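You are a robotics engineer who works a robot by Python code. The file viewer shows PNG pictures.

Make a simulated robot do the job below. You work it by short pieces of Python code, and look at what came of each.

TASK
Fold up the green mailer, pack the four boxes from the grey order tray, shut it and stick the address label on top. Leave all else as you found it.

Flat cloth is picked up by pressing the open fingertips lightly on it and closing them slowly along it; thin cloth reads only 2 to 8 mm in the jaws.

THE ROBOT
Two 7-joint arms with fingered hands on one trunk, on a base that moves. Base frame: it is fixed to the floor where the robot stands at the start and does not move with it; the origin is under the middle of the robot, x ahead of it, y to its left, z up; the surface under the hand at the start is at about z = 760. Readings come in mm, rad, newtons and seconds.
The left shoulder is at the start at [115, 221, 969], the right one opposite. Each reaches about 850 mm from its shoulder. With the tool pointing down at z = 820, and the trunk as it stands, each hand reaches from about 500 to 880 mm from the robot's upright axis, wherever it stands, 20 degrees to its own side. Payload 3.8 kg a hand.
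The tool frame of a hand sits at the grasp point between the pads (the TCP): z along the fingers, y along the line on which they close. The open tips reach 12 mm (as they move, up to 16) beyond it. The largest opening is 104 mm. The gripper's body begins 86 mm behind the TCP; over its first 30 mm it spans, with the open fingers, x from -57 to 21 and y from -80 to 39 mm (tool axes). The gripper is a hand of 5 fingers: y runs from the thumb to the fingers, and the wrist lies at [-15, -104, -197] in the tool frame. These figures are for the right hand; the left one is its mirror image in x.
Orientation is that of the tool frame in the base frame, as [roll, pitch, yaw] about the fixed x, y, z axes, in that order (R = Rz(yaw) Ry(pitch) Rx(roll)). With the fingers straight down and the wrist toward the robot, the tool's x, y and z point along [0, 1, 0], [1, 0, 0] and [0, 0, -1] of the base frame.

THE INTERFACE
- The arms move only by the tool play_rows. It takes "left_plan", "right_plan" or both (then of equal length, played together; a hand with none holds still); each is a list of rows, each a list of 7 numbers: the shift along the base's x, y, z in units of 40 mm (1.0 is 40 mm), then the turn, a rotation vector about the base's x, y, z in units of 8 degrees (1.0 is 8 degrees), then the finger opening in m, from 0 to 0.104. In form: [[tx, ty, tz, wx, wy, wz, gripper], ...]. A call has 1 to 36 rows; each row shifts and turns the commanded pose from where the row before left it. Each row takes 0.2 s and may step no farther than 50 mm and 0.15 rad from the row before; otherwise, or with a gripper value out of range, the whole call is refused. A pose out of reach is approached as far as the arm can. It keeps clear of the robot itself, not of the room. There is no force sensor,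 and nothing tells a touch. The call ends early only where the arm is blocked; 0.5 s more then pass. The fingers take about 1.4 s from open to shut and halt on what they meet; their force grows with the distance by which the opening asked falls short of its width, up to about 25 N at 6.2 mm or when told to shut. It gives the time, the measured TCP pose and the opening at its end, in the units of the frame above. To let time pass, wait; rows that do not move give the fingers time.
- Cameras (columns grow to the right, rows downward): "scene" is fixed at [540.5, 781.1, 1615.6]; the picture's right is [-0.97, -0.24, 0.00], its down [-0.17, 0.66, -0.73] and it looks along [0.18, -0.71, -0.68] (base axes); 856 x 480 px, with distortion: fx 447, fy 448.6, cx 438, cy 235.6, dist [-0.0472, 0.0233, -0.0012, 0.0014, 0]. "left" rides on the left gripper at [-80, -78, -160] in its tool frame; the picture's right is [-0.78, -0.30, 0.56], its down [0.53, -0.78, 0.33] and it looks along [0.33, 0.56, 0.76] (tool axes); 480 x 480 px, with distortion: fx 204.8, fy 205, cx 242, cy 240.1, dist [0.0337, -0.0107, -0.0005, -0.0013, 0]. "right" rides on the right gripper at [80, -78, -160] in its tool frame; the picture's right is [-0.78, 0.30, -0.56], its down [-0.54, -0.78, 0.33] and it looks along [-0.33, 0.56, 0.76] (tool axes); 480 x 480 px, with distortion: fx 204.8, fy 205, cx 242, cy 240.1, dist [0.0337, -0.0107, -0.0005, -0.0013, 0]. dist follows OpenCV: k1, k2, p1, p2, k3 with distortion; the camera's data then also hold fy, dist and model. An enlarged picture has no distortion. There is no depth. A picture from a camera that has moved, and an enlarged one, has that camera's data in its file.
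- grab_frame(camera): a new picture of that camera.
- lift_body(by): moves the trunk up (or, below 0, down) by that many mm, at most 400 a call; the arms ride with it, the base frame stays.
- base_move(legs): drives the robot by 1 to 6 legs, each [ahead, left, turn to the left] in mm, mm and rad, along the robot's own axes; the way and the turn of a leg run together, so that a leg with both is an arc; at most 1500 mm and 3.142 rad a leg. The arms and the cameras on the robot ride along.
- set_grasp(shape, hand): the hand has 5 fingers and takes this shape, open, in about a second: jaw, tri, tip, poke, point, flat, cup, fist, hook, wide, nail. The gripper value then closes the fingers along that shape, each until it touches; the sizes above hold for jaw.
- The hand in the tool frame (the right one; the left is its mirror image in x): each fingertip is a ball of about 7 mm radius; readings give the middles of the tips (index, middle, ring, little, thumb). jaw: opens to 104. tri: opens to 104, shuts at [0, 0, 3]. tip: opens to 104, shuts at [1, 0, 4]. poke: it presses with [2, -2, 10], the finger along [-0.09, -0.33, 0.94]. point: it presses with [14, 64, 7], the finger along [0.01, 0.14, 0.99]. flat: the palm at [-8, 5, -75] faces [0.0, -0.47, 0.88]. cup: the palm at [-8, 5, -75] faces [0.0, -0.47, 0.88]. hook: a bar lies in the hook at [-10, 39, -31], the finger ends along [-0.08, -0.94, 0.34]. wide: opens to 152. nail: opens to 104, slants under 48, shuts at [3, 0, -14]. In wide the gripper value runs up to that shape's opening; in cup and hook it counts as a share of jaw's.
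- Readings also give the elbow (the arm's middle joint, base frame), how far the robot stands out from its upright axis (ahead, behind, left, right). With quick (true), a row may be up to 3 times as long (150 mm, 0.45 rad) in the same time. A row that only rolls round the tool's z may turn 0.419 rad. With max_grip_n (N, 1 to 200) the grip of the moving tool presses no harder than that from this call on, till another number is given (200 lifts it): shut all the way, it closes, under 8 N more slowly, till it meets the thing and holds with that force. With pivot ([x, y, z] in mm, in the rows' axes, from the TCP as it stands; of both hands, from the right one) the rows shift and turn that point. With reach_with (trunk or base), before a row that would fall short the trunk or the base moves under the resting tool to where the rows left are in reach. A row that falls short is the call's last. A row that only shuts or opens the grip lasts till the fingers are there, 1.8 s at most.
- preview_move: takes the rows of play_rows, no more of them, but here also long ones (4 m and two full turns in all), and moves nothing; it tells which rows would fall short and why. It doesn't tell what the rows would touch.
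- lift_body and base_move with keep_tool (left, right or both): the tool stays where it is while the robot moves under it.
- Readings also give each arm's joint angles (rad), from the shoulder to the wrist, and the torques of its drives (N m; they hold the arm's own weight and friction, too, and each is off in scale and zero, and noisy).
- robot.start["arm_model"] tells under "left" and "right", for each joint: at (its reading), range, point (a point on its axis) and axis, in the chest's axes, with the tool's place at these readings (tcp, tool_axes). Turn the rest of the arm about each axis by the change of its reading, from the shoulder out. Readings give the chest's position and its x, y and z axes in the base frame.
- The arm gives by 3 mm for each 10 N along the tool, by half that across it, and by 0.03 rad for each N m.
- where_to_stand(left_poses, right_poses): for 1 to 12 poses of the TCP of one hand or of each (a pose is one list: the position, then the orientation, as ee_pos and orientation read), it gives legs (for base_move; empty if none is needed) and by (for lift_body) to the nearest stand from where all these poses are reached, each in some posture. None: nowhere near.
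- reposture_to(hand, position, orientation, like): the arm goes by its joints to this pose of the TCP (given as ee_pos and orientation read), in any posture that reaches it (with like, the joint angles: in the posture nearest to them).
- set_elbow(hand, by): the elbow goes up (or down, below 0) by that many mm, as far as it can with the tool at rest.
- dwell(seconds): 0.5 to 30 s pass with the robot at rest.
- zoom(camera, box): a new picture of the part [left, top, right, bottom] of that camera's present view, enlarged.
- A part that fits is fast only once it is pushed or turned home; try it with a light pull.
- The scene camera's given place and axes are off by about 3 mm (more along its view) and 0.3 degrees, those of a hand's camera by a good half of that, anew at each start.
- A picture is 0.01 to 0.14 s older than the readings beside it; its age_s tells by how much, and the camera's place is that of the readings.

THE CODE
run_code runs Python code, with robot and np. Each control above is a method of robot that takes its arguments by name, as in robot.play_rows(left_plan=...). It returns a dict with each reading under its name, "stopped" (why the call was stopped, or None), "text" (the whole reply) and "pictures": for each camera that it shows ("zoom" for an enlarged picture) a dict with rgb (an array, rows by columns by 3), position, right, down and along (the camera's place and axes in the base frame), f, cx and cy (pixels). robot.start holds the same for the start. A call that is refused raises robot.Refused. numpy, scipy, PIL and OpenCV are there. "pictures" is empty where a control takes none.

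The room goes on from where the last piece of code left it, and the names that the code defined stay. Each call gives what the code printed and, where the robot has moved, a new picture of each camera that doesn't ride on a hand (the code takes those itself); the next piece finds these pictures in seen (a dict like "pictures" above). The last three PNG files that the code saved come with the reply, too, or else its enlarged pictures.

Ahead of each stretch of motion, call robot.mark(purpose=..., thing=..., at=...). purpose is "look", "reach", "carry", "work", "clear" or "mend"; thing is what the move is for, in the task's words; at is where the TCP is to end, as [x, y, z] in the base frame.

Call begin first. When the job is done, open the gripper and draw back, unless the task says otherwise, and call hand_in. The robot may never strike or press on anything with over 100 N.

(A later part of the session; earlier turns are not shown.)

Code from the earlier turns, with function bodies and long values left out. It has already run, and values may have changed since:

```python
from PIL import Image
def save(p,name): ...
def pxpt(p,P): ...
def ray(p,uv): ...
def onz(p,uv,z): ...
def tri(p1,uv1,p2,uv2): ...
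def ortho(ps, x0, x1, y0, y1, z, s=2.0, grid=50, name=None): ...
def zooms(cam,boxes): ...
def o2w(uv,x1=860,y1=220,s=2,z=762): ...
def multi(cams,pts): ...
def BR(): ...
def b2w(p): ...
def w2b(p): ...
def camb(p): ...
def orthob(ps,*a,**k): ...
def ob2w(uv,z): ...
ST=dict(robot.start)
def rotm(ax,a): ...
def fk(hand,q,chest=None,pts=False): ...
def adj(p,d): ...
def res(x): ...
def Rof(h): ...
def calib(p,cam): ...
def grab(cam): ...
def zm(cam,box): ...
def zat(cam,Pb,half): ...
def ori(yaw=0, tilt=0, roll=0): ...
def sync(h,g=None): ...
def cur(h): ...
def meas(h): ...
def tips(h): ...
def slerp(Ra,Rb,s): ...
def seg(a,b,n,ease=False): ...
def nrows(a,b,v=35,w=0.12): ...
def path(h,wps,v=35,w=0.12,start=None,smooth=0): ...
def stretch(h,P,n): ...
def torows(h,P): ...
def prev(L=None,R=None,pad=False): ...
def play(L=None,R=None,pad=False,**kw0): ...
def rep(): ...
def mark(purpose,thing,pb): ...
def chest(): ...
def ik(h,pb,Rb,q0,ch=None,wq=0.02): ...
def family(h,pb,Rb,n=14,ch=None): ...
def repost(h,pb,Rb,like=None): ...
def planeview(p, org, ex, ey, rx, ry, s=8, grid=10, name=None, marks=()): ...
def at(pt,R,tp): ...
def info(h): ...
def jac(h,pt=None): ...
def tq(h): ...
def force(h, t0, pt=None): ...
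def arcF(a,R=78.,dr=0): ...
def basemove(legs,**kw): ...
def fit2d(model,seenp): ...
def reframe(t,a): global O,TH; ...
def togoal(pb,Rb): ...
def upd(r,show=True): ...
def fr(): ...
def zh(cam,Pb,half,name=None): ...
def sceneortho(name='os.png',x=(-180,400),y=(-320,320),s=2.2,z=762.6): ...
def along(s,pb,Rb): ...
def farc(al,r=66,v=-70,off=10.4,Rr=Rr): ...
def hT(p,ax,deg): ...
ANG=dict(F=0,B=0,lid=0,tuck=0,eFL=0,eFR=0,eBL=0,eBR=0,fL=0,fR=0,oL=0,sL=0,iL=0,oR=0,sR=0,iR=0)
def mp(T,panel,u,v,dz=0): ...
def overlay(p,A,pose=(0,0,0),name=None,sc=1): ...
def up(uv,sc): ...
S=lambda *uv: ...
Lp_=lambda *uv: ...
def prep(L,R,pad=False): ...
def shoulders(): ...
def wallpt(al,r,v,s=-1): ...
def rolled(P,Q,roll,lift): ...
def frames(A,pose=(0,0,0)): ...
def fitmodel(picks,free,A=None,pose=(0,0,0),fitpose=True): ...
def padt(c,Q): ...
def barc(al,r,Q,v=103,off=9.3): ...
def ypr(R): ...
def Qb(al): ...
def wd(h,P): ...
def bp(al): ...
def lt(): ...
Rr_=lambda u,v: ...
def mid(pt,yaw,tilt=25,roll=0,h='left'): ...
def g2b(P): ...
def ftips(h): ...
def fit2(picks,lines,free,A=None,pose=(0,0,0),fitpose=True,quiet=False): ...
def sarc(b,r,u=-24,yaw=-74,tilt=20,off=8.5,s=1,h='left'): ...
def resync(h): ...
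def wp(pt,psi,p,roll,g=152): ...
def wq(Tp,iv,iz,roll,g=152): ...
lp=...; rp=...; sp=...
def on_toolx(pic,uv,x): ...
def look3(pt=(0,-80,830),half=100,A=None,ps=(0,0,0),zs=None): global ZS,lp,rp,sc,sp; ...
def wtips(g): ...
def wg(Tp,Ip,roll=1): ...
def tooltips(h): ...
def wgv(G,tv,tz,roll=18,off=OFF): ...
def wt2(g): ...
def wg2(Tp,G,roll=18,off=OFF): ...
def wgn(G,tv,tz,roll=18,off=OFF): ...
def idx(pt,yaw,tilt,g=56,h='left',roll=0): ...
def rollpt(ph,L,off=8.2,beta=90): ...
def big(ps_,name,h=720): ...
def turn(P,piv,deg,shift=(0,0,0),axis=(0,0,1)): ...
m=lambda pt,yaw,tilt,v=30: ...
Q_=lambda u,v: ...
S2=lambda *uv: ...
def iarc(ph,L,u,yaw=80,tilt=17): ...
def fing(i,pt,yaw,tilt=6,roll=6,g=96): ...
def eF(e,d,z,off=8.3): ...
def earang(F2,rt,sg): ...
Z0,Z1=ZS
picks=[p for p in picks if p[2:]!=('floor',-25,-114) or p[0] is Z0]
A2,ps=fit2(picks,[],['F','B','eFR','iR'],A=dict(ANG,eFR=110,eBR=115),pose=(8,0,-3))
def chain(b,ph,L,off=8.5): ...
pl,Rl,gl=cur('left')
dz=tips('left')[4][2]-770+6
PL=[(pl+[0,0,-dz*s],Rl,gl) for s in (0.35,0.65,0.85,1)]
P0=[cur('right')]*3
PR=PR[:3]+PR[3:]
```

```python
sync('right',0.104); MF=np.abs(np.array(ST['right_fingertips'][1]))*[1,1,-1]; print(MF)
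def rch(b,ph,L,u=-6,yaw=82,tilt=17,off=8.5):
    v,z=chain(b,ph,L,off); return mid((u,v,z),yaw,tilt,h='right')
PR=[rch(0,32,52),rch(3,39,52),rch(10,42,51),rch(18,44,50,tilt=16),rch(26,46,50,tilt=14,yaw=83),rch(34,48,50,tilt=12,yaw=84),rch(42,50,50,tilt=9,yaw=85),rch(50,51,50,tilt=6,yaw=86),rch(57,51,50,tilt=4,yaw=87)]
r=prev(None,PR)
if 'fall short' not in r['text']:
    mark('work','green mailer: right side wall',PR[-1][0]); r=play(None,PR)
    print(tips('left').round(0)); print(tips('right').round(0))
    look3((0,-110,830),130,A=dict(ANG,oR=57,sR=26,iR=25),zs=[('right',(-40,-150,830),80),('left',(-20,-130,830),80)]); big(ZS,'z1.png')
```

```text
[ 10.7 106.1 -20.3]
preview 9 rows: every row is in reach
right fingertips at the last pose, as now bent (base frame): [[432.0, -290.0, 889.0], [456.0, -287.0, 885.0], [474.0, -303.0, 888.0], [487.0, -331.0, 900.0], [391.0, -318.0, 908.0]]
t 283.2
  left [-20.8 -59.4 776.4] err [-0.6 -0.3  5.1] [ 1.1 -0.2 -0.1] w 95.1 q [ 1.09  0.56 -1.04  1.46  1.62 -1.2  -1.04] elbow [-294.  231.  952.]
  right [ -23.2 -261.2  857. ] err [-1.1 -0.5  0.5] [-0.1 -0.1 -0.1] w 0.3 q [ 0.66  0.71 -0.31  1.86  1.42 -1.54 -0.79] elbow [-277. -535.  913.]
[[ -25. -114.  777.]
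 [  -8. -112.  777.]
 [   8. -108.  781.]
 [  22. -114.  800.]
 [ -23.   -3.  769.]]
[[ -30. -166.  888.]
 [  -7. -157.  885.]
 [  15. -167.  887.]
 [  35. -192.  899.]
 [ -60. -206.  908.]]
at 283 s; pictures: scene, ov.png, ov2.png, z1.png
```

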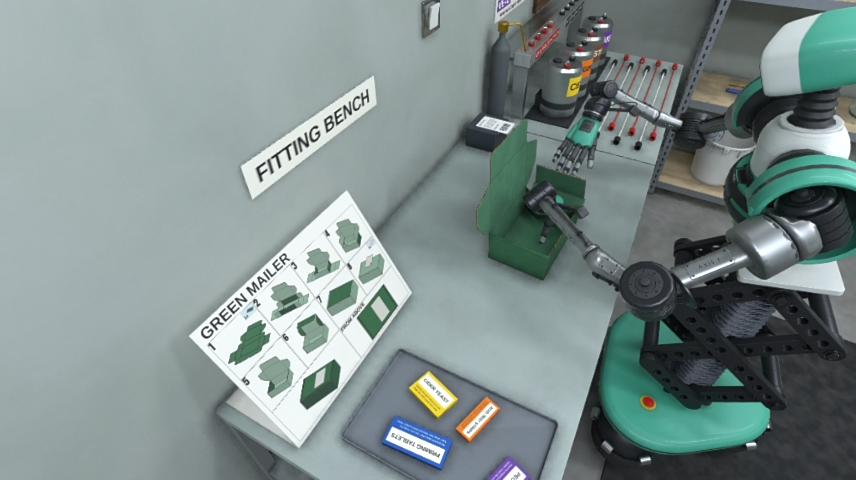

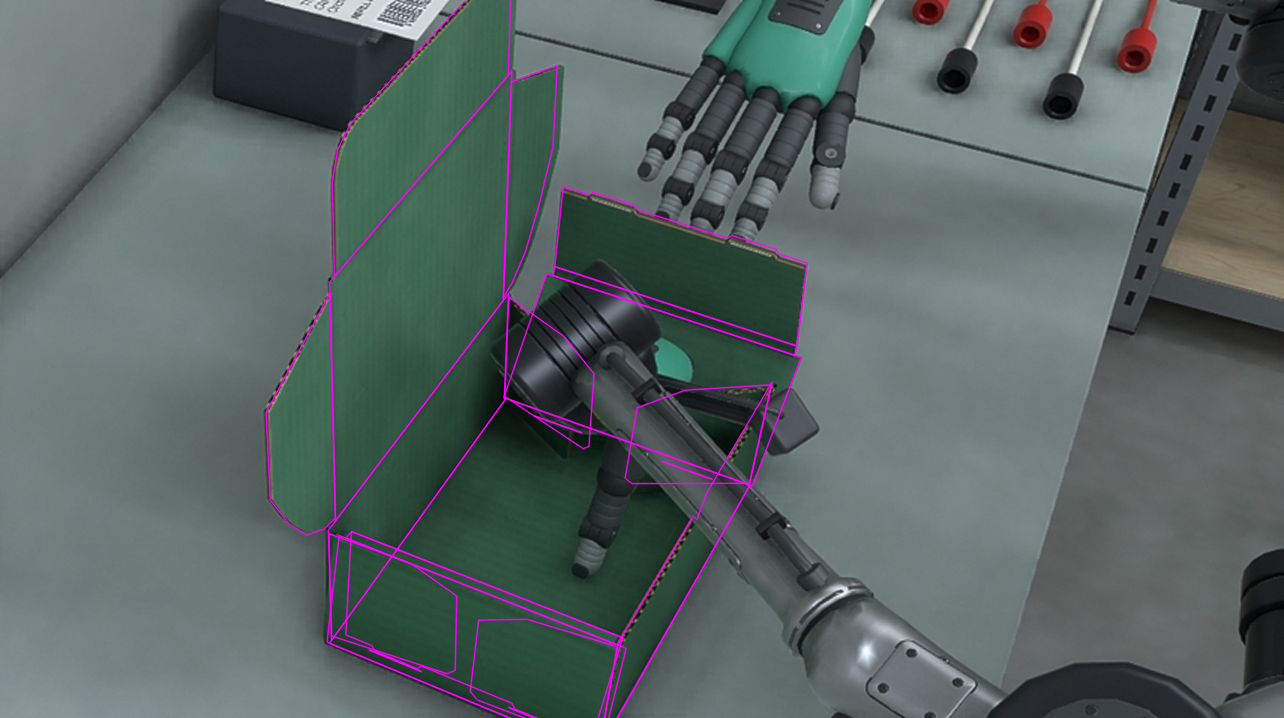

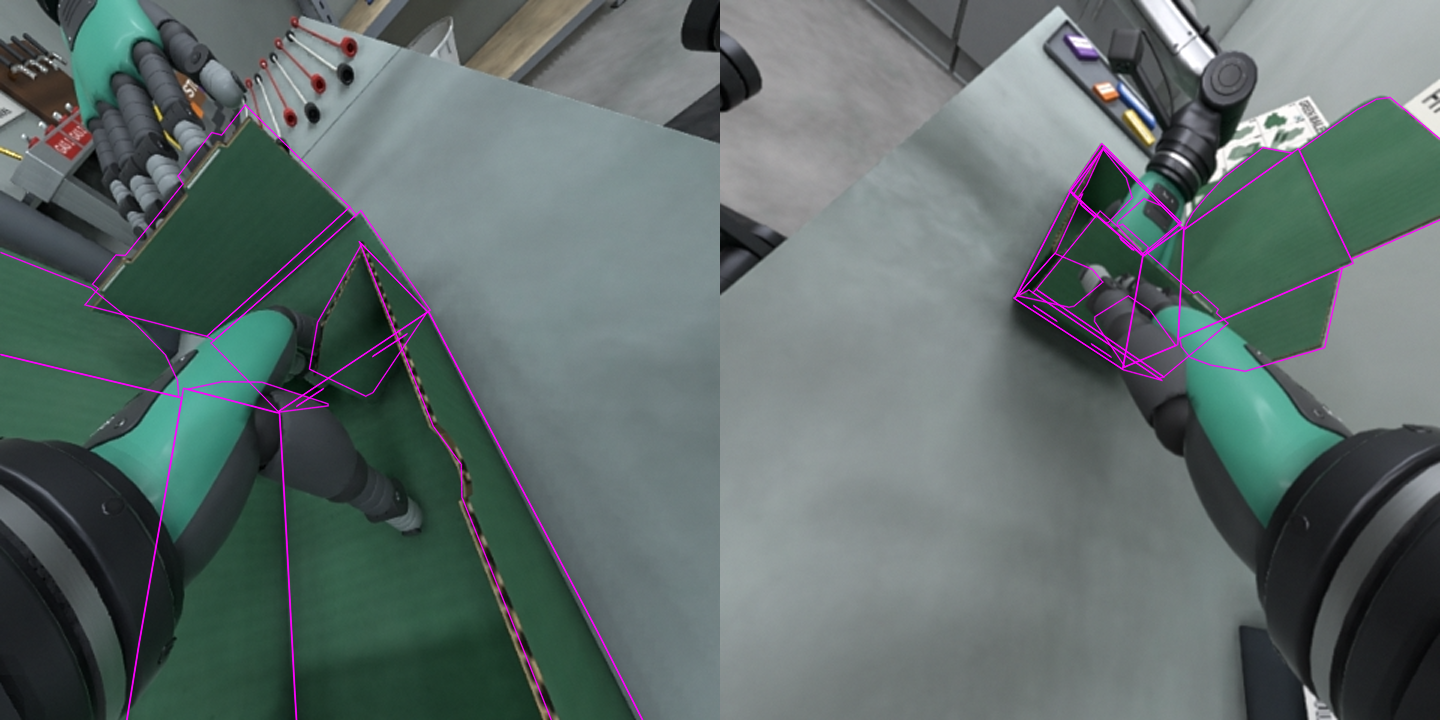

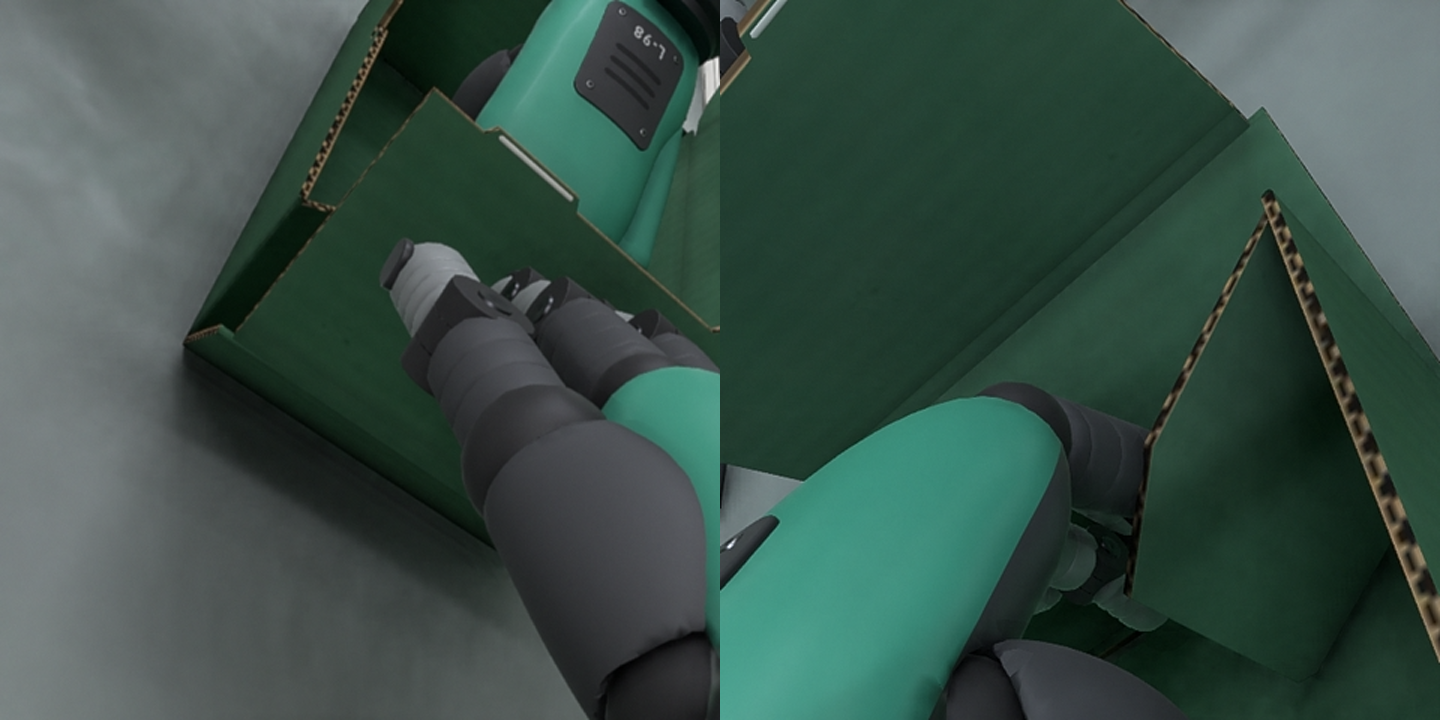

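```python
p,R,g=cur('left'); pm=meas('left')[0]
PL=[(pm+[0,-4,4],R,96),(pm+[0,-11,20],R,96)]
PL+=path('left',[(pm+[0,-13,72],R,96,26),((-15,0,858),ori(-90,2),70,32),((-12,40,835),ori(-90,0),60,25),((-12,40,790),ori(-90,0),60,22)],start=PL[-1],smooth=1)
PR=[rch(53,50,50,tilt=5,yaw=87),rch(49,48,50,tilt=6,yaw=86)]
print(len(PL)); r=prev(PL,PR,pad=True)
if 'fall short' not in r['text']:
    mark('reach','green mailer: hold its floor',PL[-1][0]); r=play(PL,PR,pad=True)
    print(tips('left').round(0)); print(tips('right').round(0))
    look3((0,-60,830),130,A=dict(ANG,oR=49,sR=24,iR=24,eFR=88,eBR=84),zs=[('right',(-40,-130,830),80),('left',(0,-120,810),80)]); big(ZS,'z1.png')
```

```text
13
preview 13 rows: every row is in reach
left fingertips at the last pose, as now bent (base frame): [[486.0, -147.0, 786.0], [503.0, -151.0, 786.0], [519.0, -152.0, 790.0], [531.0, -164.0, 809.0], [524.0, -44.0, 787.0]]
right fingertips at the last pose, as now bent (base frame): [[426.0, -308.0, 882.0], [450.0, -305.0, 879.0], [468.0, -323.0, 881.0], [481.0, -351.0, 892.0], [385.0, -336.0, 900.0]]
t 286.3
  left [-11.7  40.5 789.6] err [ 0.3  0.5 -0.4] [0.1 0.2 0.2] w 59.8 q [ 1.15  0.68 -1.01  1.4   1.68 -1.36 -1.19] elbow [-306.  260.  975.]
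  right [ -24.7 -278.8  847.7] err [-0.8  0.1  1.2] [-0.2 -0.1 -0.1] w 0.3 q [ 0.58  0.75 -0.24  1.87  1.46 -1.5  -0.84] elbow [-292. -546.  912.]
[[-18.   3. 786.]
 [ -1.   3. 784.]
 [ 16.   2. 789.]
 [ 30.   0. 802.]
 [-12.  77. 786.]]
[[ -30. -185.  882.]
 [  -6. -177.  877.]
 [  15. -187.  881.]
 [  34. -212.  892.]
 [ -61. -225.  900.]]
at 286 s; pictures: scene, ov.png, ov2.png, z1.png
```

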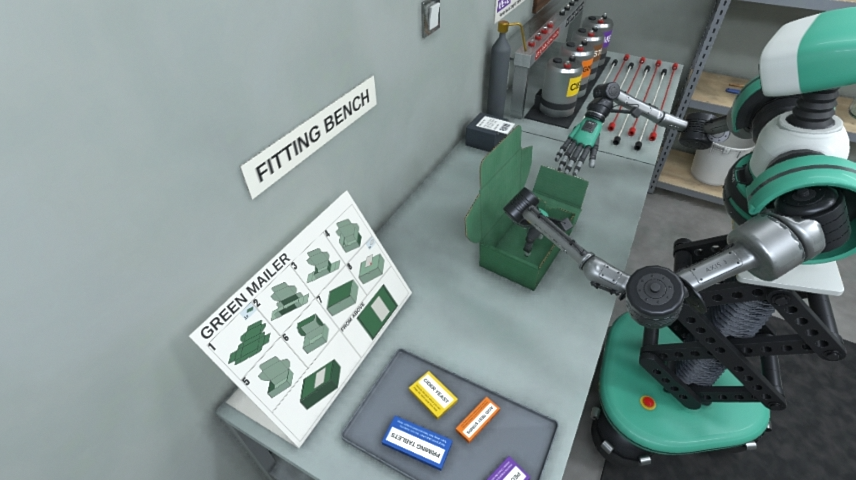

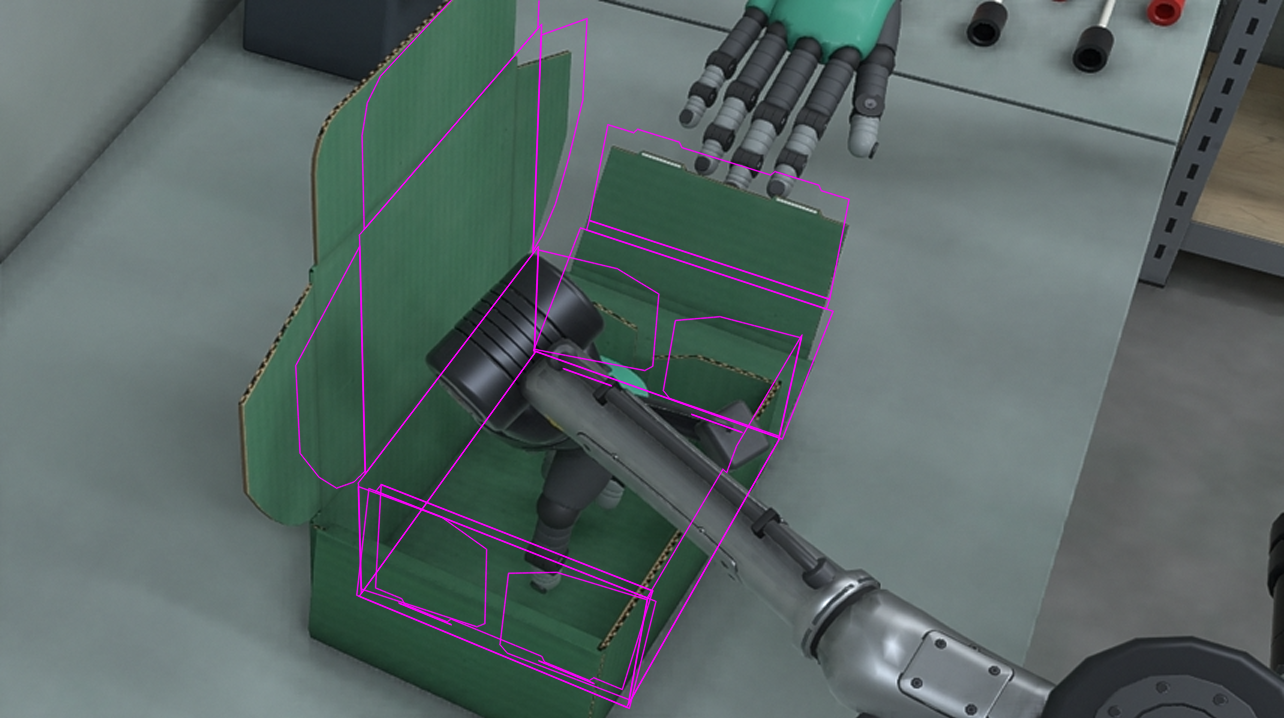

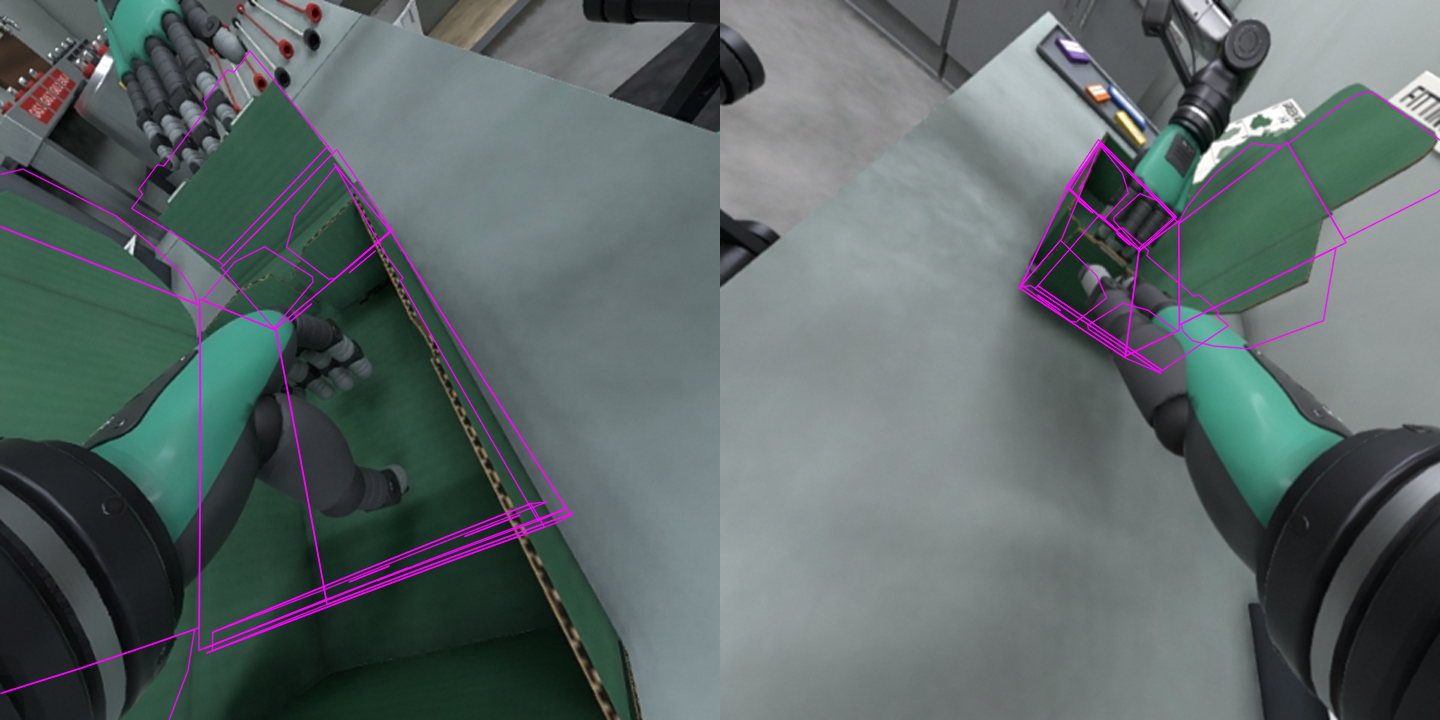

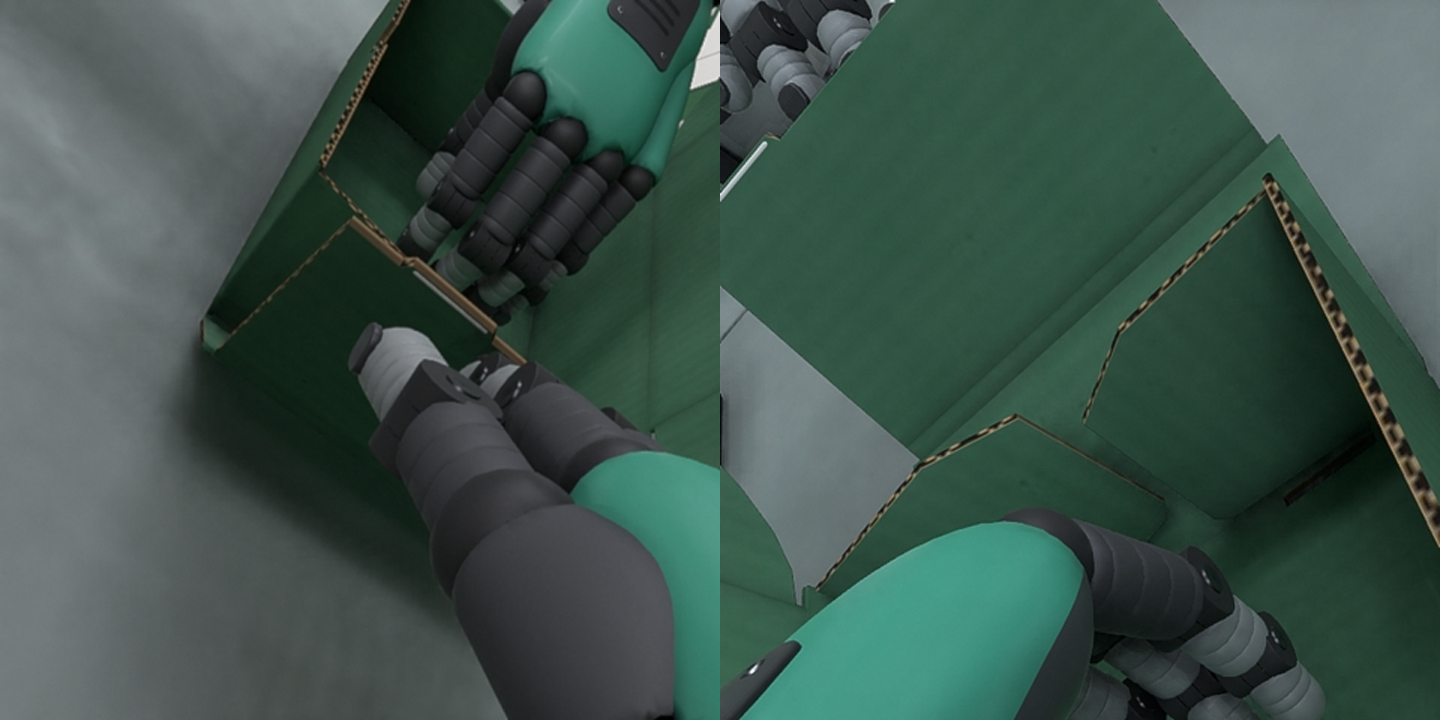

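```python
Z0,Z1=ZS
picks=[(sp,S(241,403),'fL',273,178),(sp,S(246,493),'fL',220,178),(sp,S(570,51),'fR',273,-178),(sp,S(848,225),'iR',-70.7,-281.3),(sp,S(611,147),'iR',70.7,-281.3),(sp,S(601,648),'F',-154.5,118),(sp,S(310,635),'oL',78,120.5),(sp,S(781,383),'eFR',-152.5,-118),
 (Z0,S(353,218),'iR',-70.7,-281.3),(Z0,S(203,346),'oR',-78,-199.4),(Z0,S(322,172),'eFR',-152.5,-118),
 (Z1,Q_(1085,420),'eFR',-136.5,-190),(Z1,Q_(1120,329),'eFR',-149,-165),(Z1,Q_(1268,180),'eFR',-152.5,-118),(Z1,Q_(1016,416),'eBR',136.5,-190),(Z1,Q_(919,465),'eBR',149,-165),(Z1,Q_(817,587),'eBR',152.5,-118),(Z1,Q_(1166,500),'eBR',84,-190),(Z1,Q_(1279,135),'oR',-78,-199.4),(Z1,Q_(1286,501),'floor',-25,-114),(lp,S(276,78),'iR',-70.7,-281.3)]
A2,ps=fit2(picks,[],['F','B','eFR','eBR','oR','iR'],A=dict(ANG,eFR=88,eBR=88,oR=36,sR=22,iR=22),pose=(8,40,-2))
Image.fromarray(overlay(sp,A2,ps,sc=1.5)).save('ov.png'); big([overlay(Z0,A2,ps,sc=1.5),overlay(Z1,A2,ps,sc=1.5)],'z1.png')
reframe(ps[:2],np.radians(ps[2])); ANG.update(A2); print(tips('left').round(0)); print(tips('right').round(0)); print(shoulders())
for L_ in (50,60,70,75): print(L_,chain(A2['oR'],A2['sR']+A2['iR'],L_).round(0))
```

```text
pose [ 4.7 41.6 -2.1] {'F': 90.6, 'B': 84.7, 'eFR': 89.0, 'eBR': 80.5, 'oR': 34.6, 'iR': 17.9} res [0.9 0.4 0.8 1.2 0.1 0.3 1.1 1.5 1.4 1.1 1.3 0.4 0.8 1.3 0.9 0.6 0.8 0.3
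 1.7 1.4 1.1] []
frame [ 523.8 -100.7    0. ] -18.81 edge [array([-233., -188.,  760.]), array([-263.,  110.,  760.])]
[[-21. -39. 786.]
 [ -4. -39. 784.]
 [ 13. -39. 789.]
 [ 27. -40. 802.]
 [-17.  35. 786.]]
[[ -26. -227.  882.]
 [  -3. -219.  877.]
 [  19. -228.  881.]
 [  39. -252.  892.]
 [ -56. -268.  900.]]
[array([-509.,   29., 1099.]), array([-435., -407., 1110.])]
50 [-211.  857.]
60 [-213.  867.]
70 [-216.  877.]
75 [-217.  881.]
at 286 s; pictures: ov.png, z1.png
```

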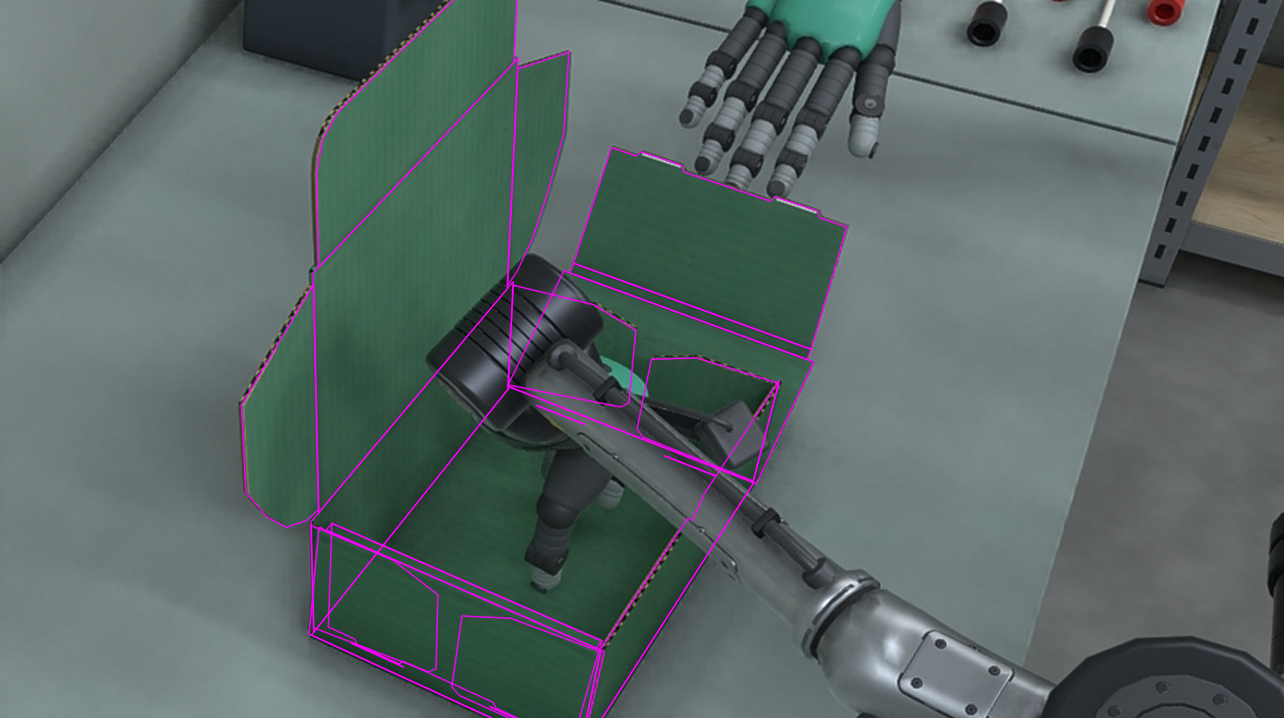

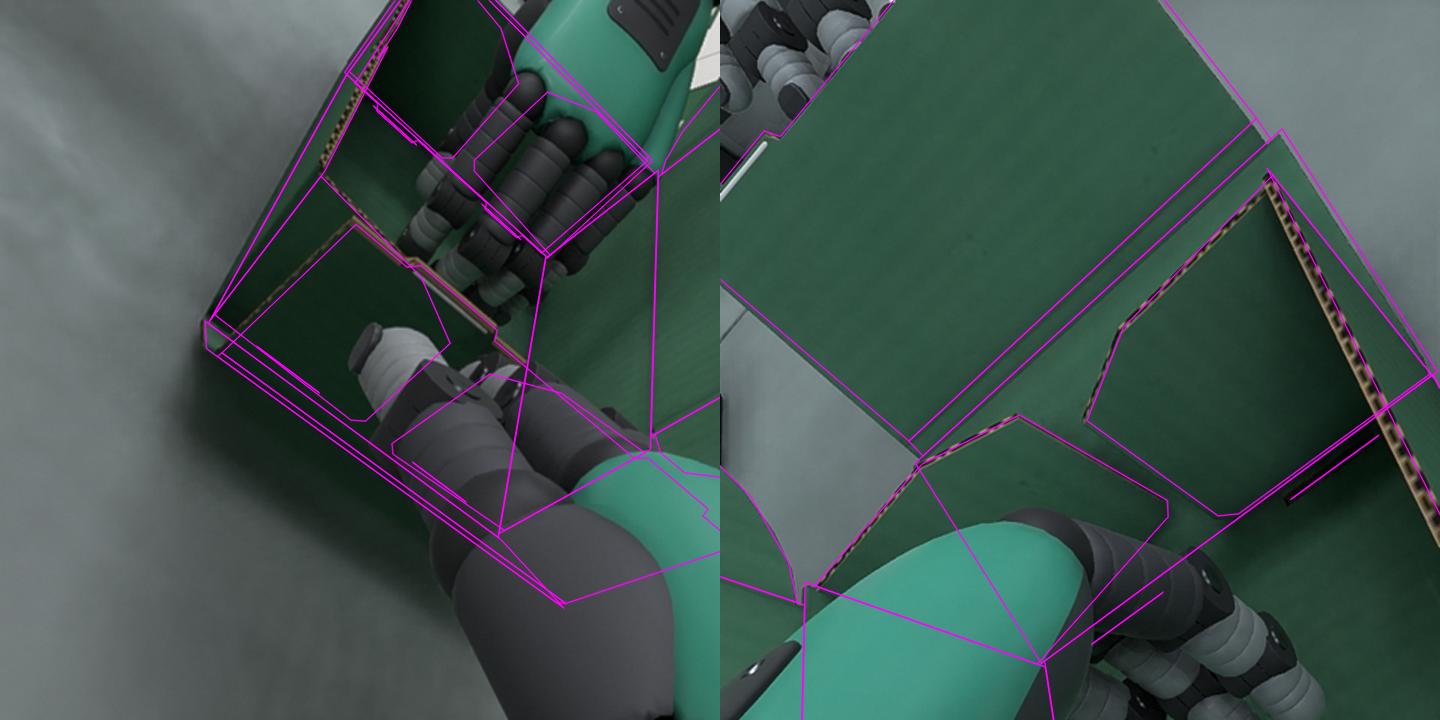

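```python
sync('left',0.060); sync('right',0.104)
Q=ori(-90,0)
PL=path('left',[((-10,38,785),Q,60,22),((-10,40,767.5),Q,60,8)],smooth=0)
PR=path('right',[rch(35,39,55,tilt=9,yaw=86,off=9.5),rch(35,40,34,tilt=10,yaw=86,off=9)],v=14)
while len(PR)<len(PL): PR.append(PR[-1])
PR+=[rch(42,43,34,tilt=9,yaw=86),rch(50,46,34,tilt=7,yaw=87),rch(58,49,34,tilt=5,yaw=87)]
print(len(PL),len(PR)); r=prev(PL,PR,pad=True)
if 'fall short' not in r['text']:
    mark('work','green mailer: right side wall',PR[-1][0]); r=play(PL,PR,pad=True)
    print(tips('left').round(0)); print(tips('right').round(0))
    look3((0,-20,830),130,A=dict(ANG,oR=58,sR=25,iR=24,eBR=86),zs=[('right',(-40,-130,830),80),('left',(0,-120,810),80)]); big([overlay(z,dict(ANG,oR=58,sR=25,iR=24,eBR=86),sc=1.5) for z in ZS],'z1.png')
```

```text
5 8
preview 8 rows: every row is in reach
left fingertips at the last pose, as now bent (base frame): [[509.0, -93.0, 764.0], [525.0, -99.0, 764.0], [540.0, -105.0, 768.0], [554.0, -112.0, 780.0], [539.0, -25.0, 765.0]]
right fingertips at the last pose, as now bent (base frame): [[442.0, -253.0, 873.0], [467.0, -252.0, 868.0], [484.0, -268.0, 872.0], [496.0, -297.0, 884.0], [400.0, -280.0, 892.0]]
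t 289.0
  left [-10.8  38.9 774. ] err [-0.8 -1.1  6.5] [-0.4 -0.3 -0.4] w 60.6 q [ 1.14  0.68 -0.98  1.26  1.71 -1.41 -1.37] elbow [-322.  208.  977.]
  right [ -23.2 -262.8  841.1] err [-1.1  1.8  0.8] [ 0.2 -0.1  0.2] w 0.3 q [ 0.65  0.64 -0.38  1.88  1.33 -1.46 -0.72] elbow [-261. -568.  899.]
[[-17.   3. 770.]
 [ -0.   1. 769.]
 [ 16.   0. 774.]
 [ 31.  -1. 787.]
 [-10.  76. 771.]]
[[ -30. -168.  875.]
 [  -8. -159.  871.]
 [  15. -170.  873.]
 [  35. -194.  885.]
 [ -60. -209.  893.]]
at 289 s; pictures: scene, ov.png, ov2.png, z1.png
```

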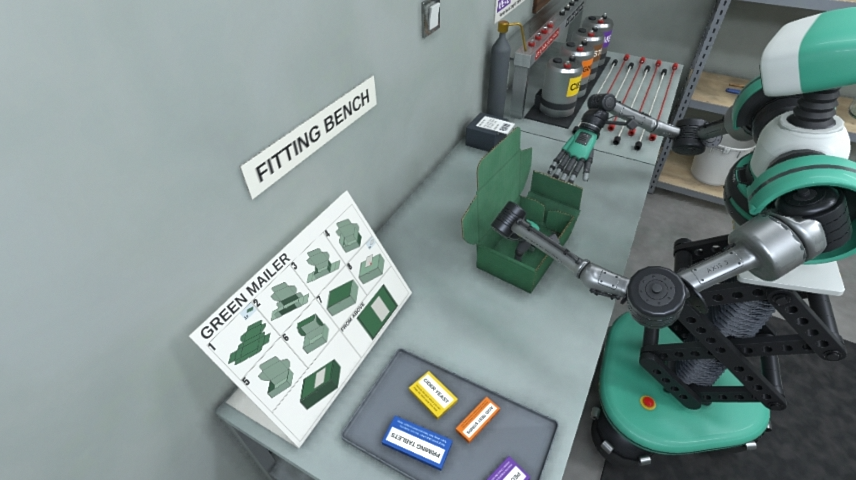

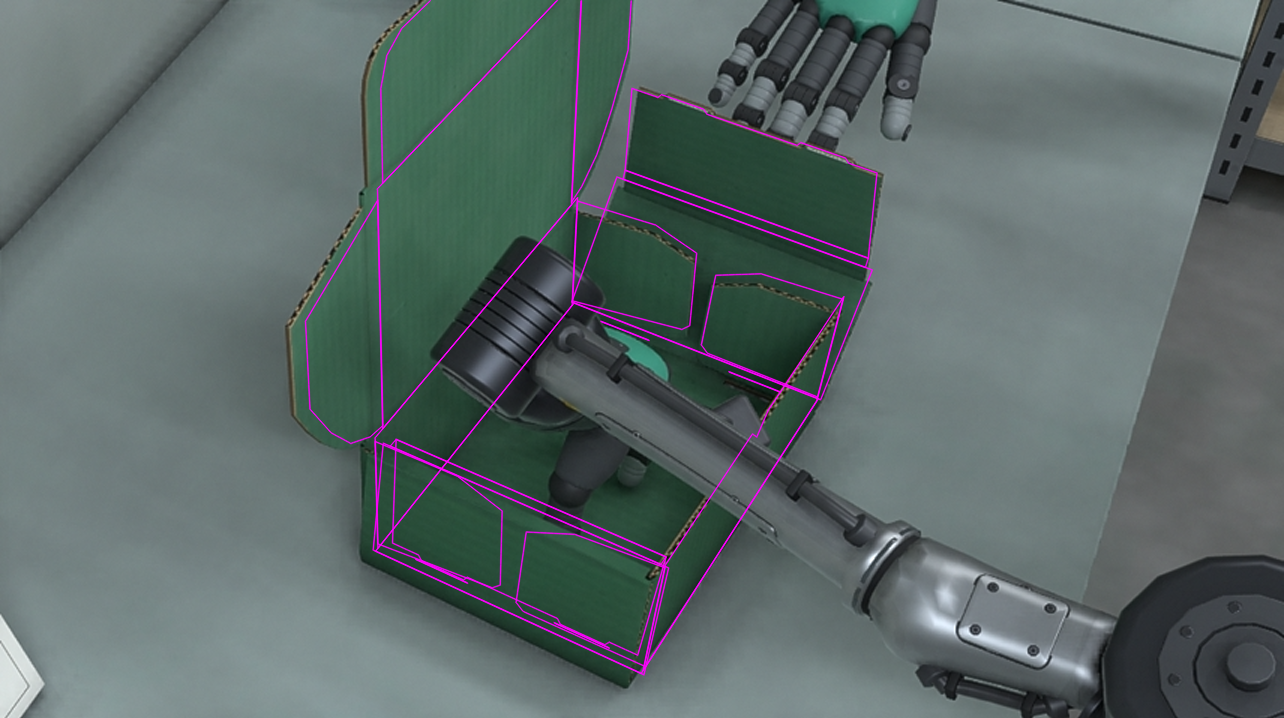

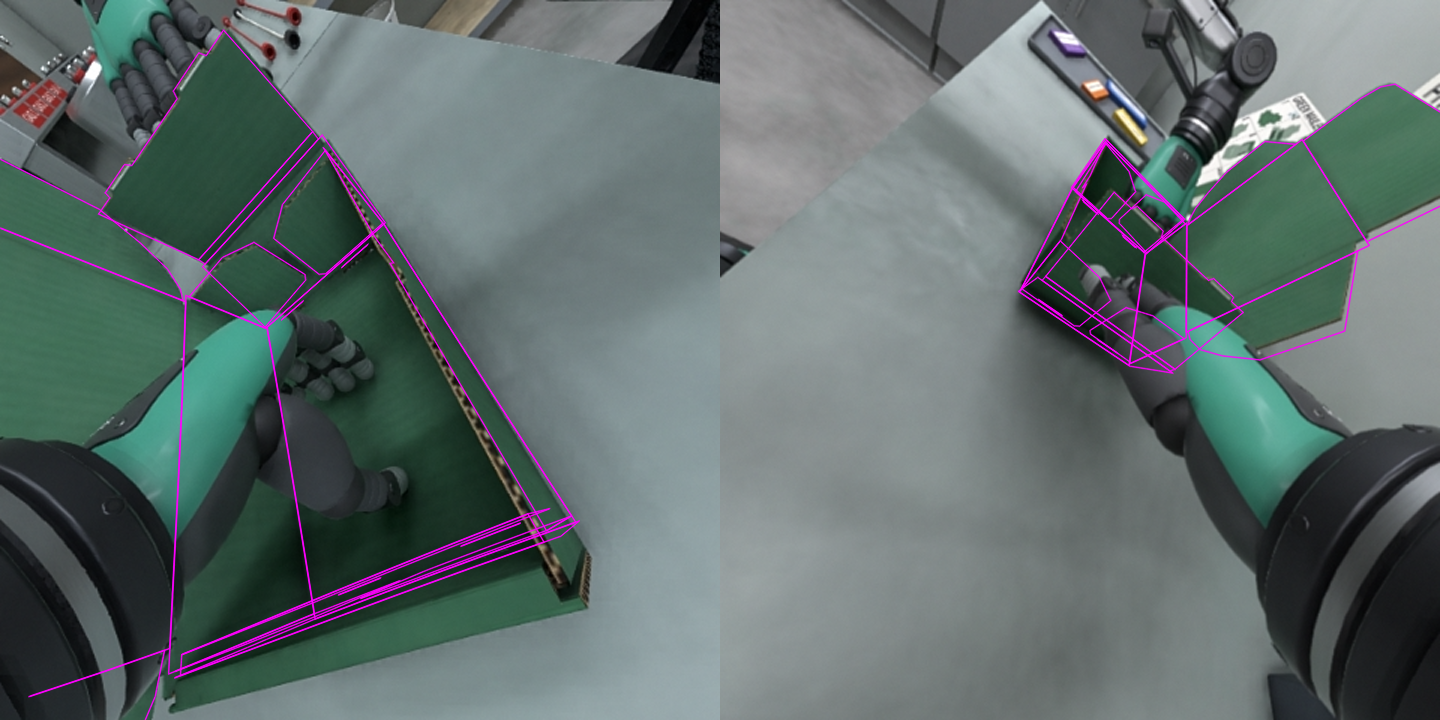

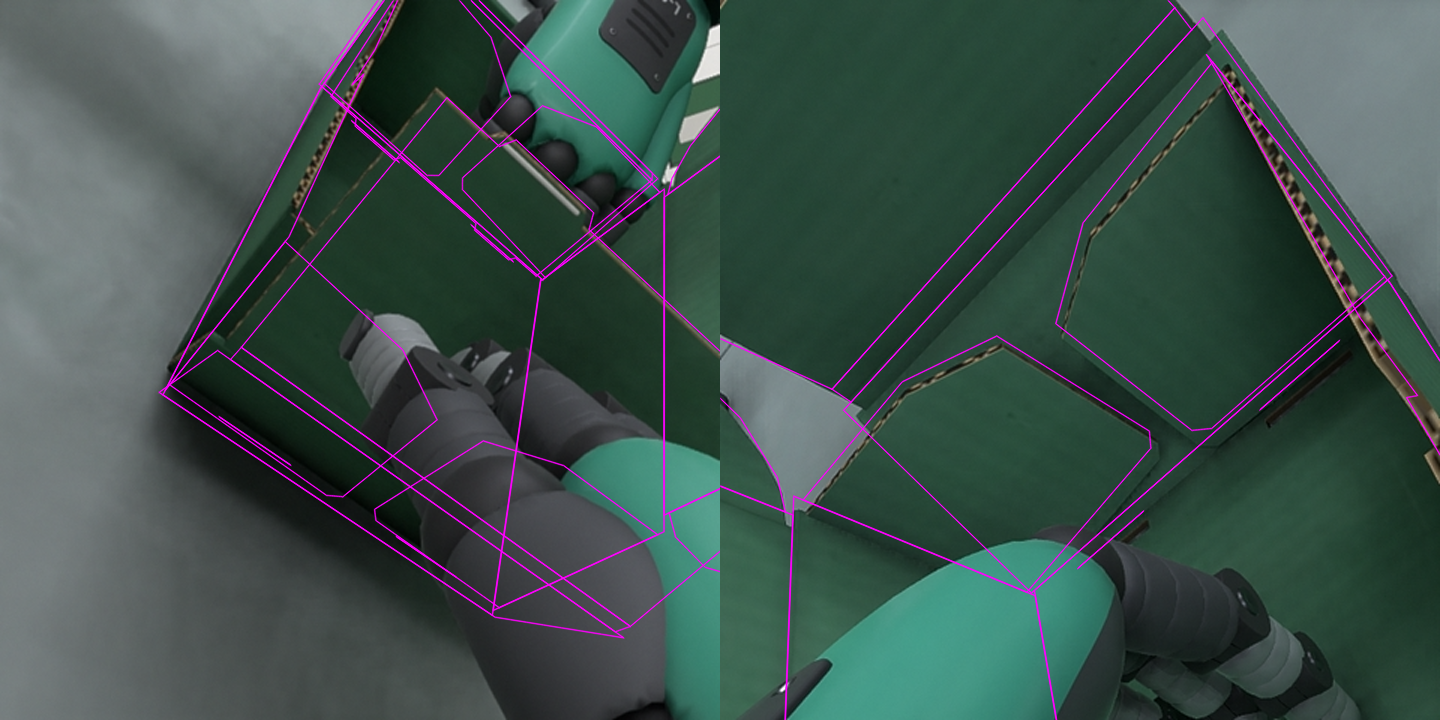

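```python
Z0,Z1=ZS
picks=[(sp,S(288,324),'fL',273,178),(sp,S(293,416),'fL',220,178),(sp,S(883,175),'iR',-70.7,-281.3),(sp,S(641,89),'iR',70.7,-281.3),(sp,S(648,577),'F',-154.5,118),(sp,S(360,560),'oL',78,120.5),(sp,S(628,688),'oL',-78,120.5),(sp,S(838,309),'eFR',-152.5,-118),(sp,S(580,212),'eBR',152.5,-118),
 (Z0,S(436,90),'iR',-70.7,-281.3),(Z0,S(168,368),'oR',-78,-120.5),(Z0,S(296,210),'F',-154.5,-118),
 (Z1,Q_(1064,335),'eFR',-136.5,-190),(Z1,Q_(1092,236),'eFR',-149,-165),(Z1,Q_(1228,68),'F',-154.5,-118),(Z1,Q_(1003,346),'eBR',136.5,-190),(Z1,Q_(906,394),'eBR',149,-165),(Z1,Q_(808,510),'eBR',152.5,-118),(Z1,Q_(1159,443),'eBR',84,-190),(Z1,Q_(1221,30),'oR',-78,-199.4),(Z1,Q_(1268,425),'floor',-25,-114),(lp,S(228,31),'iR',-70.7,-281.3)]
A2,ps=fit2(picks,[],['F','B','eFR','eBR','oR','iR'],A=dict(ANG,eFR=88,eBR=88,oR=52,sR=25,iR=22),pose=(3,10,-1.5))
reframe(ps[:2],np.radians(ps[2])); ANG.update(A2); print(tips('left').round(0)); print(tips('right').round(0))
for L_ in (30,35,40,45): print(L_,chain(A2['oR'],A2['sR']+A2['iR'],L_).round(0))
```

```text
pose [ 0.6  9.8 -1.2] {'F': 90.8, 'B': 84.8, 'eFR': 87.0, 'eBR': 84.5, 'oR': 54.3, 'iR': 21.9} res [1.4 0.6 0.8 1.5 0.3 1.8 0.7 1.4 3.6 0.9 1.2 0.8 0.3 0.4 1.  0.5 0.6 1.1
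 0.2 1.1 1.6 1.5] []
frame [527.5 -91.6   0. ] -20.06 edge [array([-230., -203.,  760.]), array([-266.,   95.,  760.])]
[[-18.  -7. 770.]
 [ -0.  -8. 769.]
 [ 16.  -9. 774.]
 [ 30. -11. 787.]
 [-12.  66. 771.]]
[[ -27. -179.  875.]
 [  -5. -169.  871.]
 [  18. -179.  873.]
 [  38. -203.  885.]
 [ -56. -220.  893.]]
30 [-170.  863.]
35 [-169.  868.]
40 [-168.  873.]
45 [-168.  878.]
at 289 s; pictures: none, as the robot has not moved
```

```python
sync('right',0.104); MF=np.abs(np.array(ST['right_fingertips'][1]))*[1,1,-1]
PR=[rch(b,ph,L_,tilt=tl,yaw=88) for b,ph,L_,tl in ((61,49,38,3),(68,52,38,0),(75,54,37,-3),(82,56,37,-6),(88,59,36,-9),(92,64,36,-12),(92,72,35,-14),(92,80,34,-16))]
r=prev(None,PR)
if 'fall short' not in r['text']:
    mark('work','green mailer: right side wall',PR[-1][0]); r=play(None,PR)
    print(tips('left').round(0)); print(tips('right').round(0))
    A=dict(ANG,oR=92,sR=43,iR=37,eBR=90,eFR=90)
    look3((0,-20,830),130,A=A,zs=[('right',(-40,-100,830),80),('left',(0,-90,830),80)]); big([overlay(z,A,sc=1.5) for z in ZS],'z1.png')
```

```text
preview 8 rows: every row is in reach
right fingertips at the last pose, as now bent (base frame): [[472.0, -169.0, 865.0], [495.0, -168.0, 857.0], [513.0, -184.0, 864.0], [527.0, -208.0, 882.0], [433.0, -187.0, 897.0]]
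t 291.1
  left [-12.1  31.  776.3] err [-0.8  1.   8.8] [ 0.5 -0.2 -0.4] w 60.5 q [ 1.15  0.68 -0.99  1.27  1.7  -1.42 -1.35] elbow [-322.  192.  976.]
  right [ -17.7 -189.3  875.2] err [ 2.  -0.1  6.7] [ 0.2 -0.1 -0.2] w 0.3 q [ 1.07  0.37 -0.74  1.7   1.07 -1.74 -0.4 ] elbow [-166. -486.  940.]
[[-18.  -5. 771.]
 [ -0.  -6. 771.]
 [ 16.  -7. 776.]
 [ 30.  -9. 788.]
 [-12.  69. 773.]]
[[ -25.  -89.  873.]
 [  -4.  -81.  867.]
 [  19.  -90.  871.]
 [  40. -109.  890.]
 [ -55. -121.  905.]]
at 291 s; pictures: scene, ov.png, ov2.png, z1.png
```

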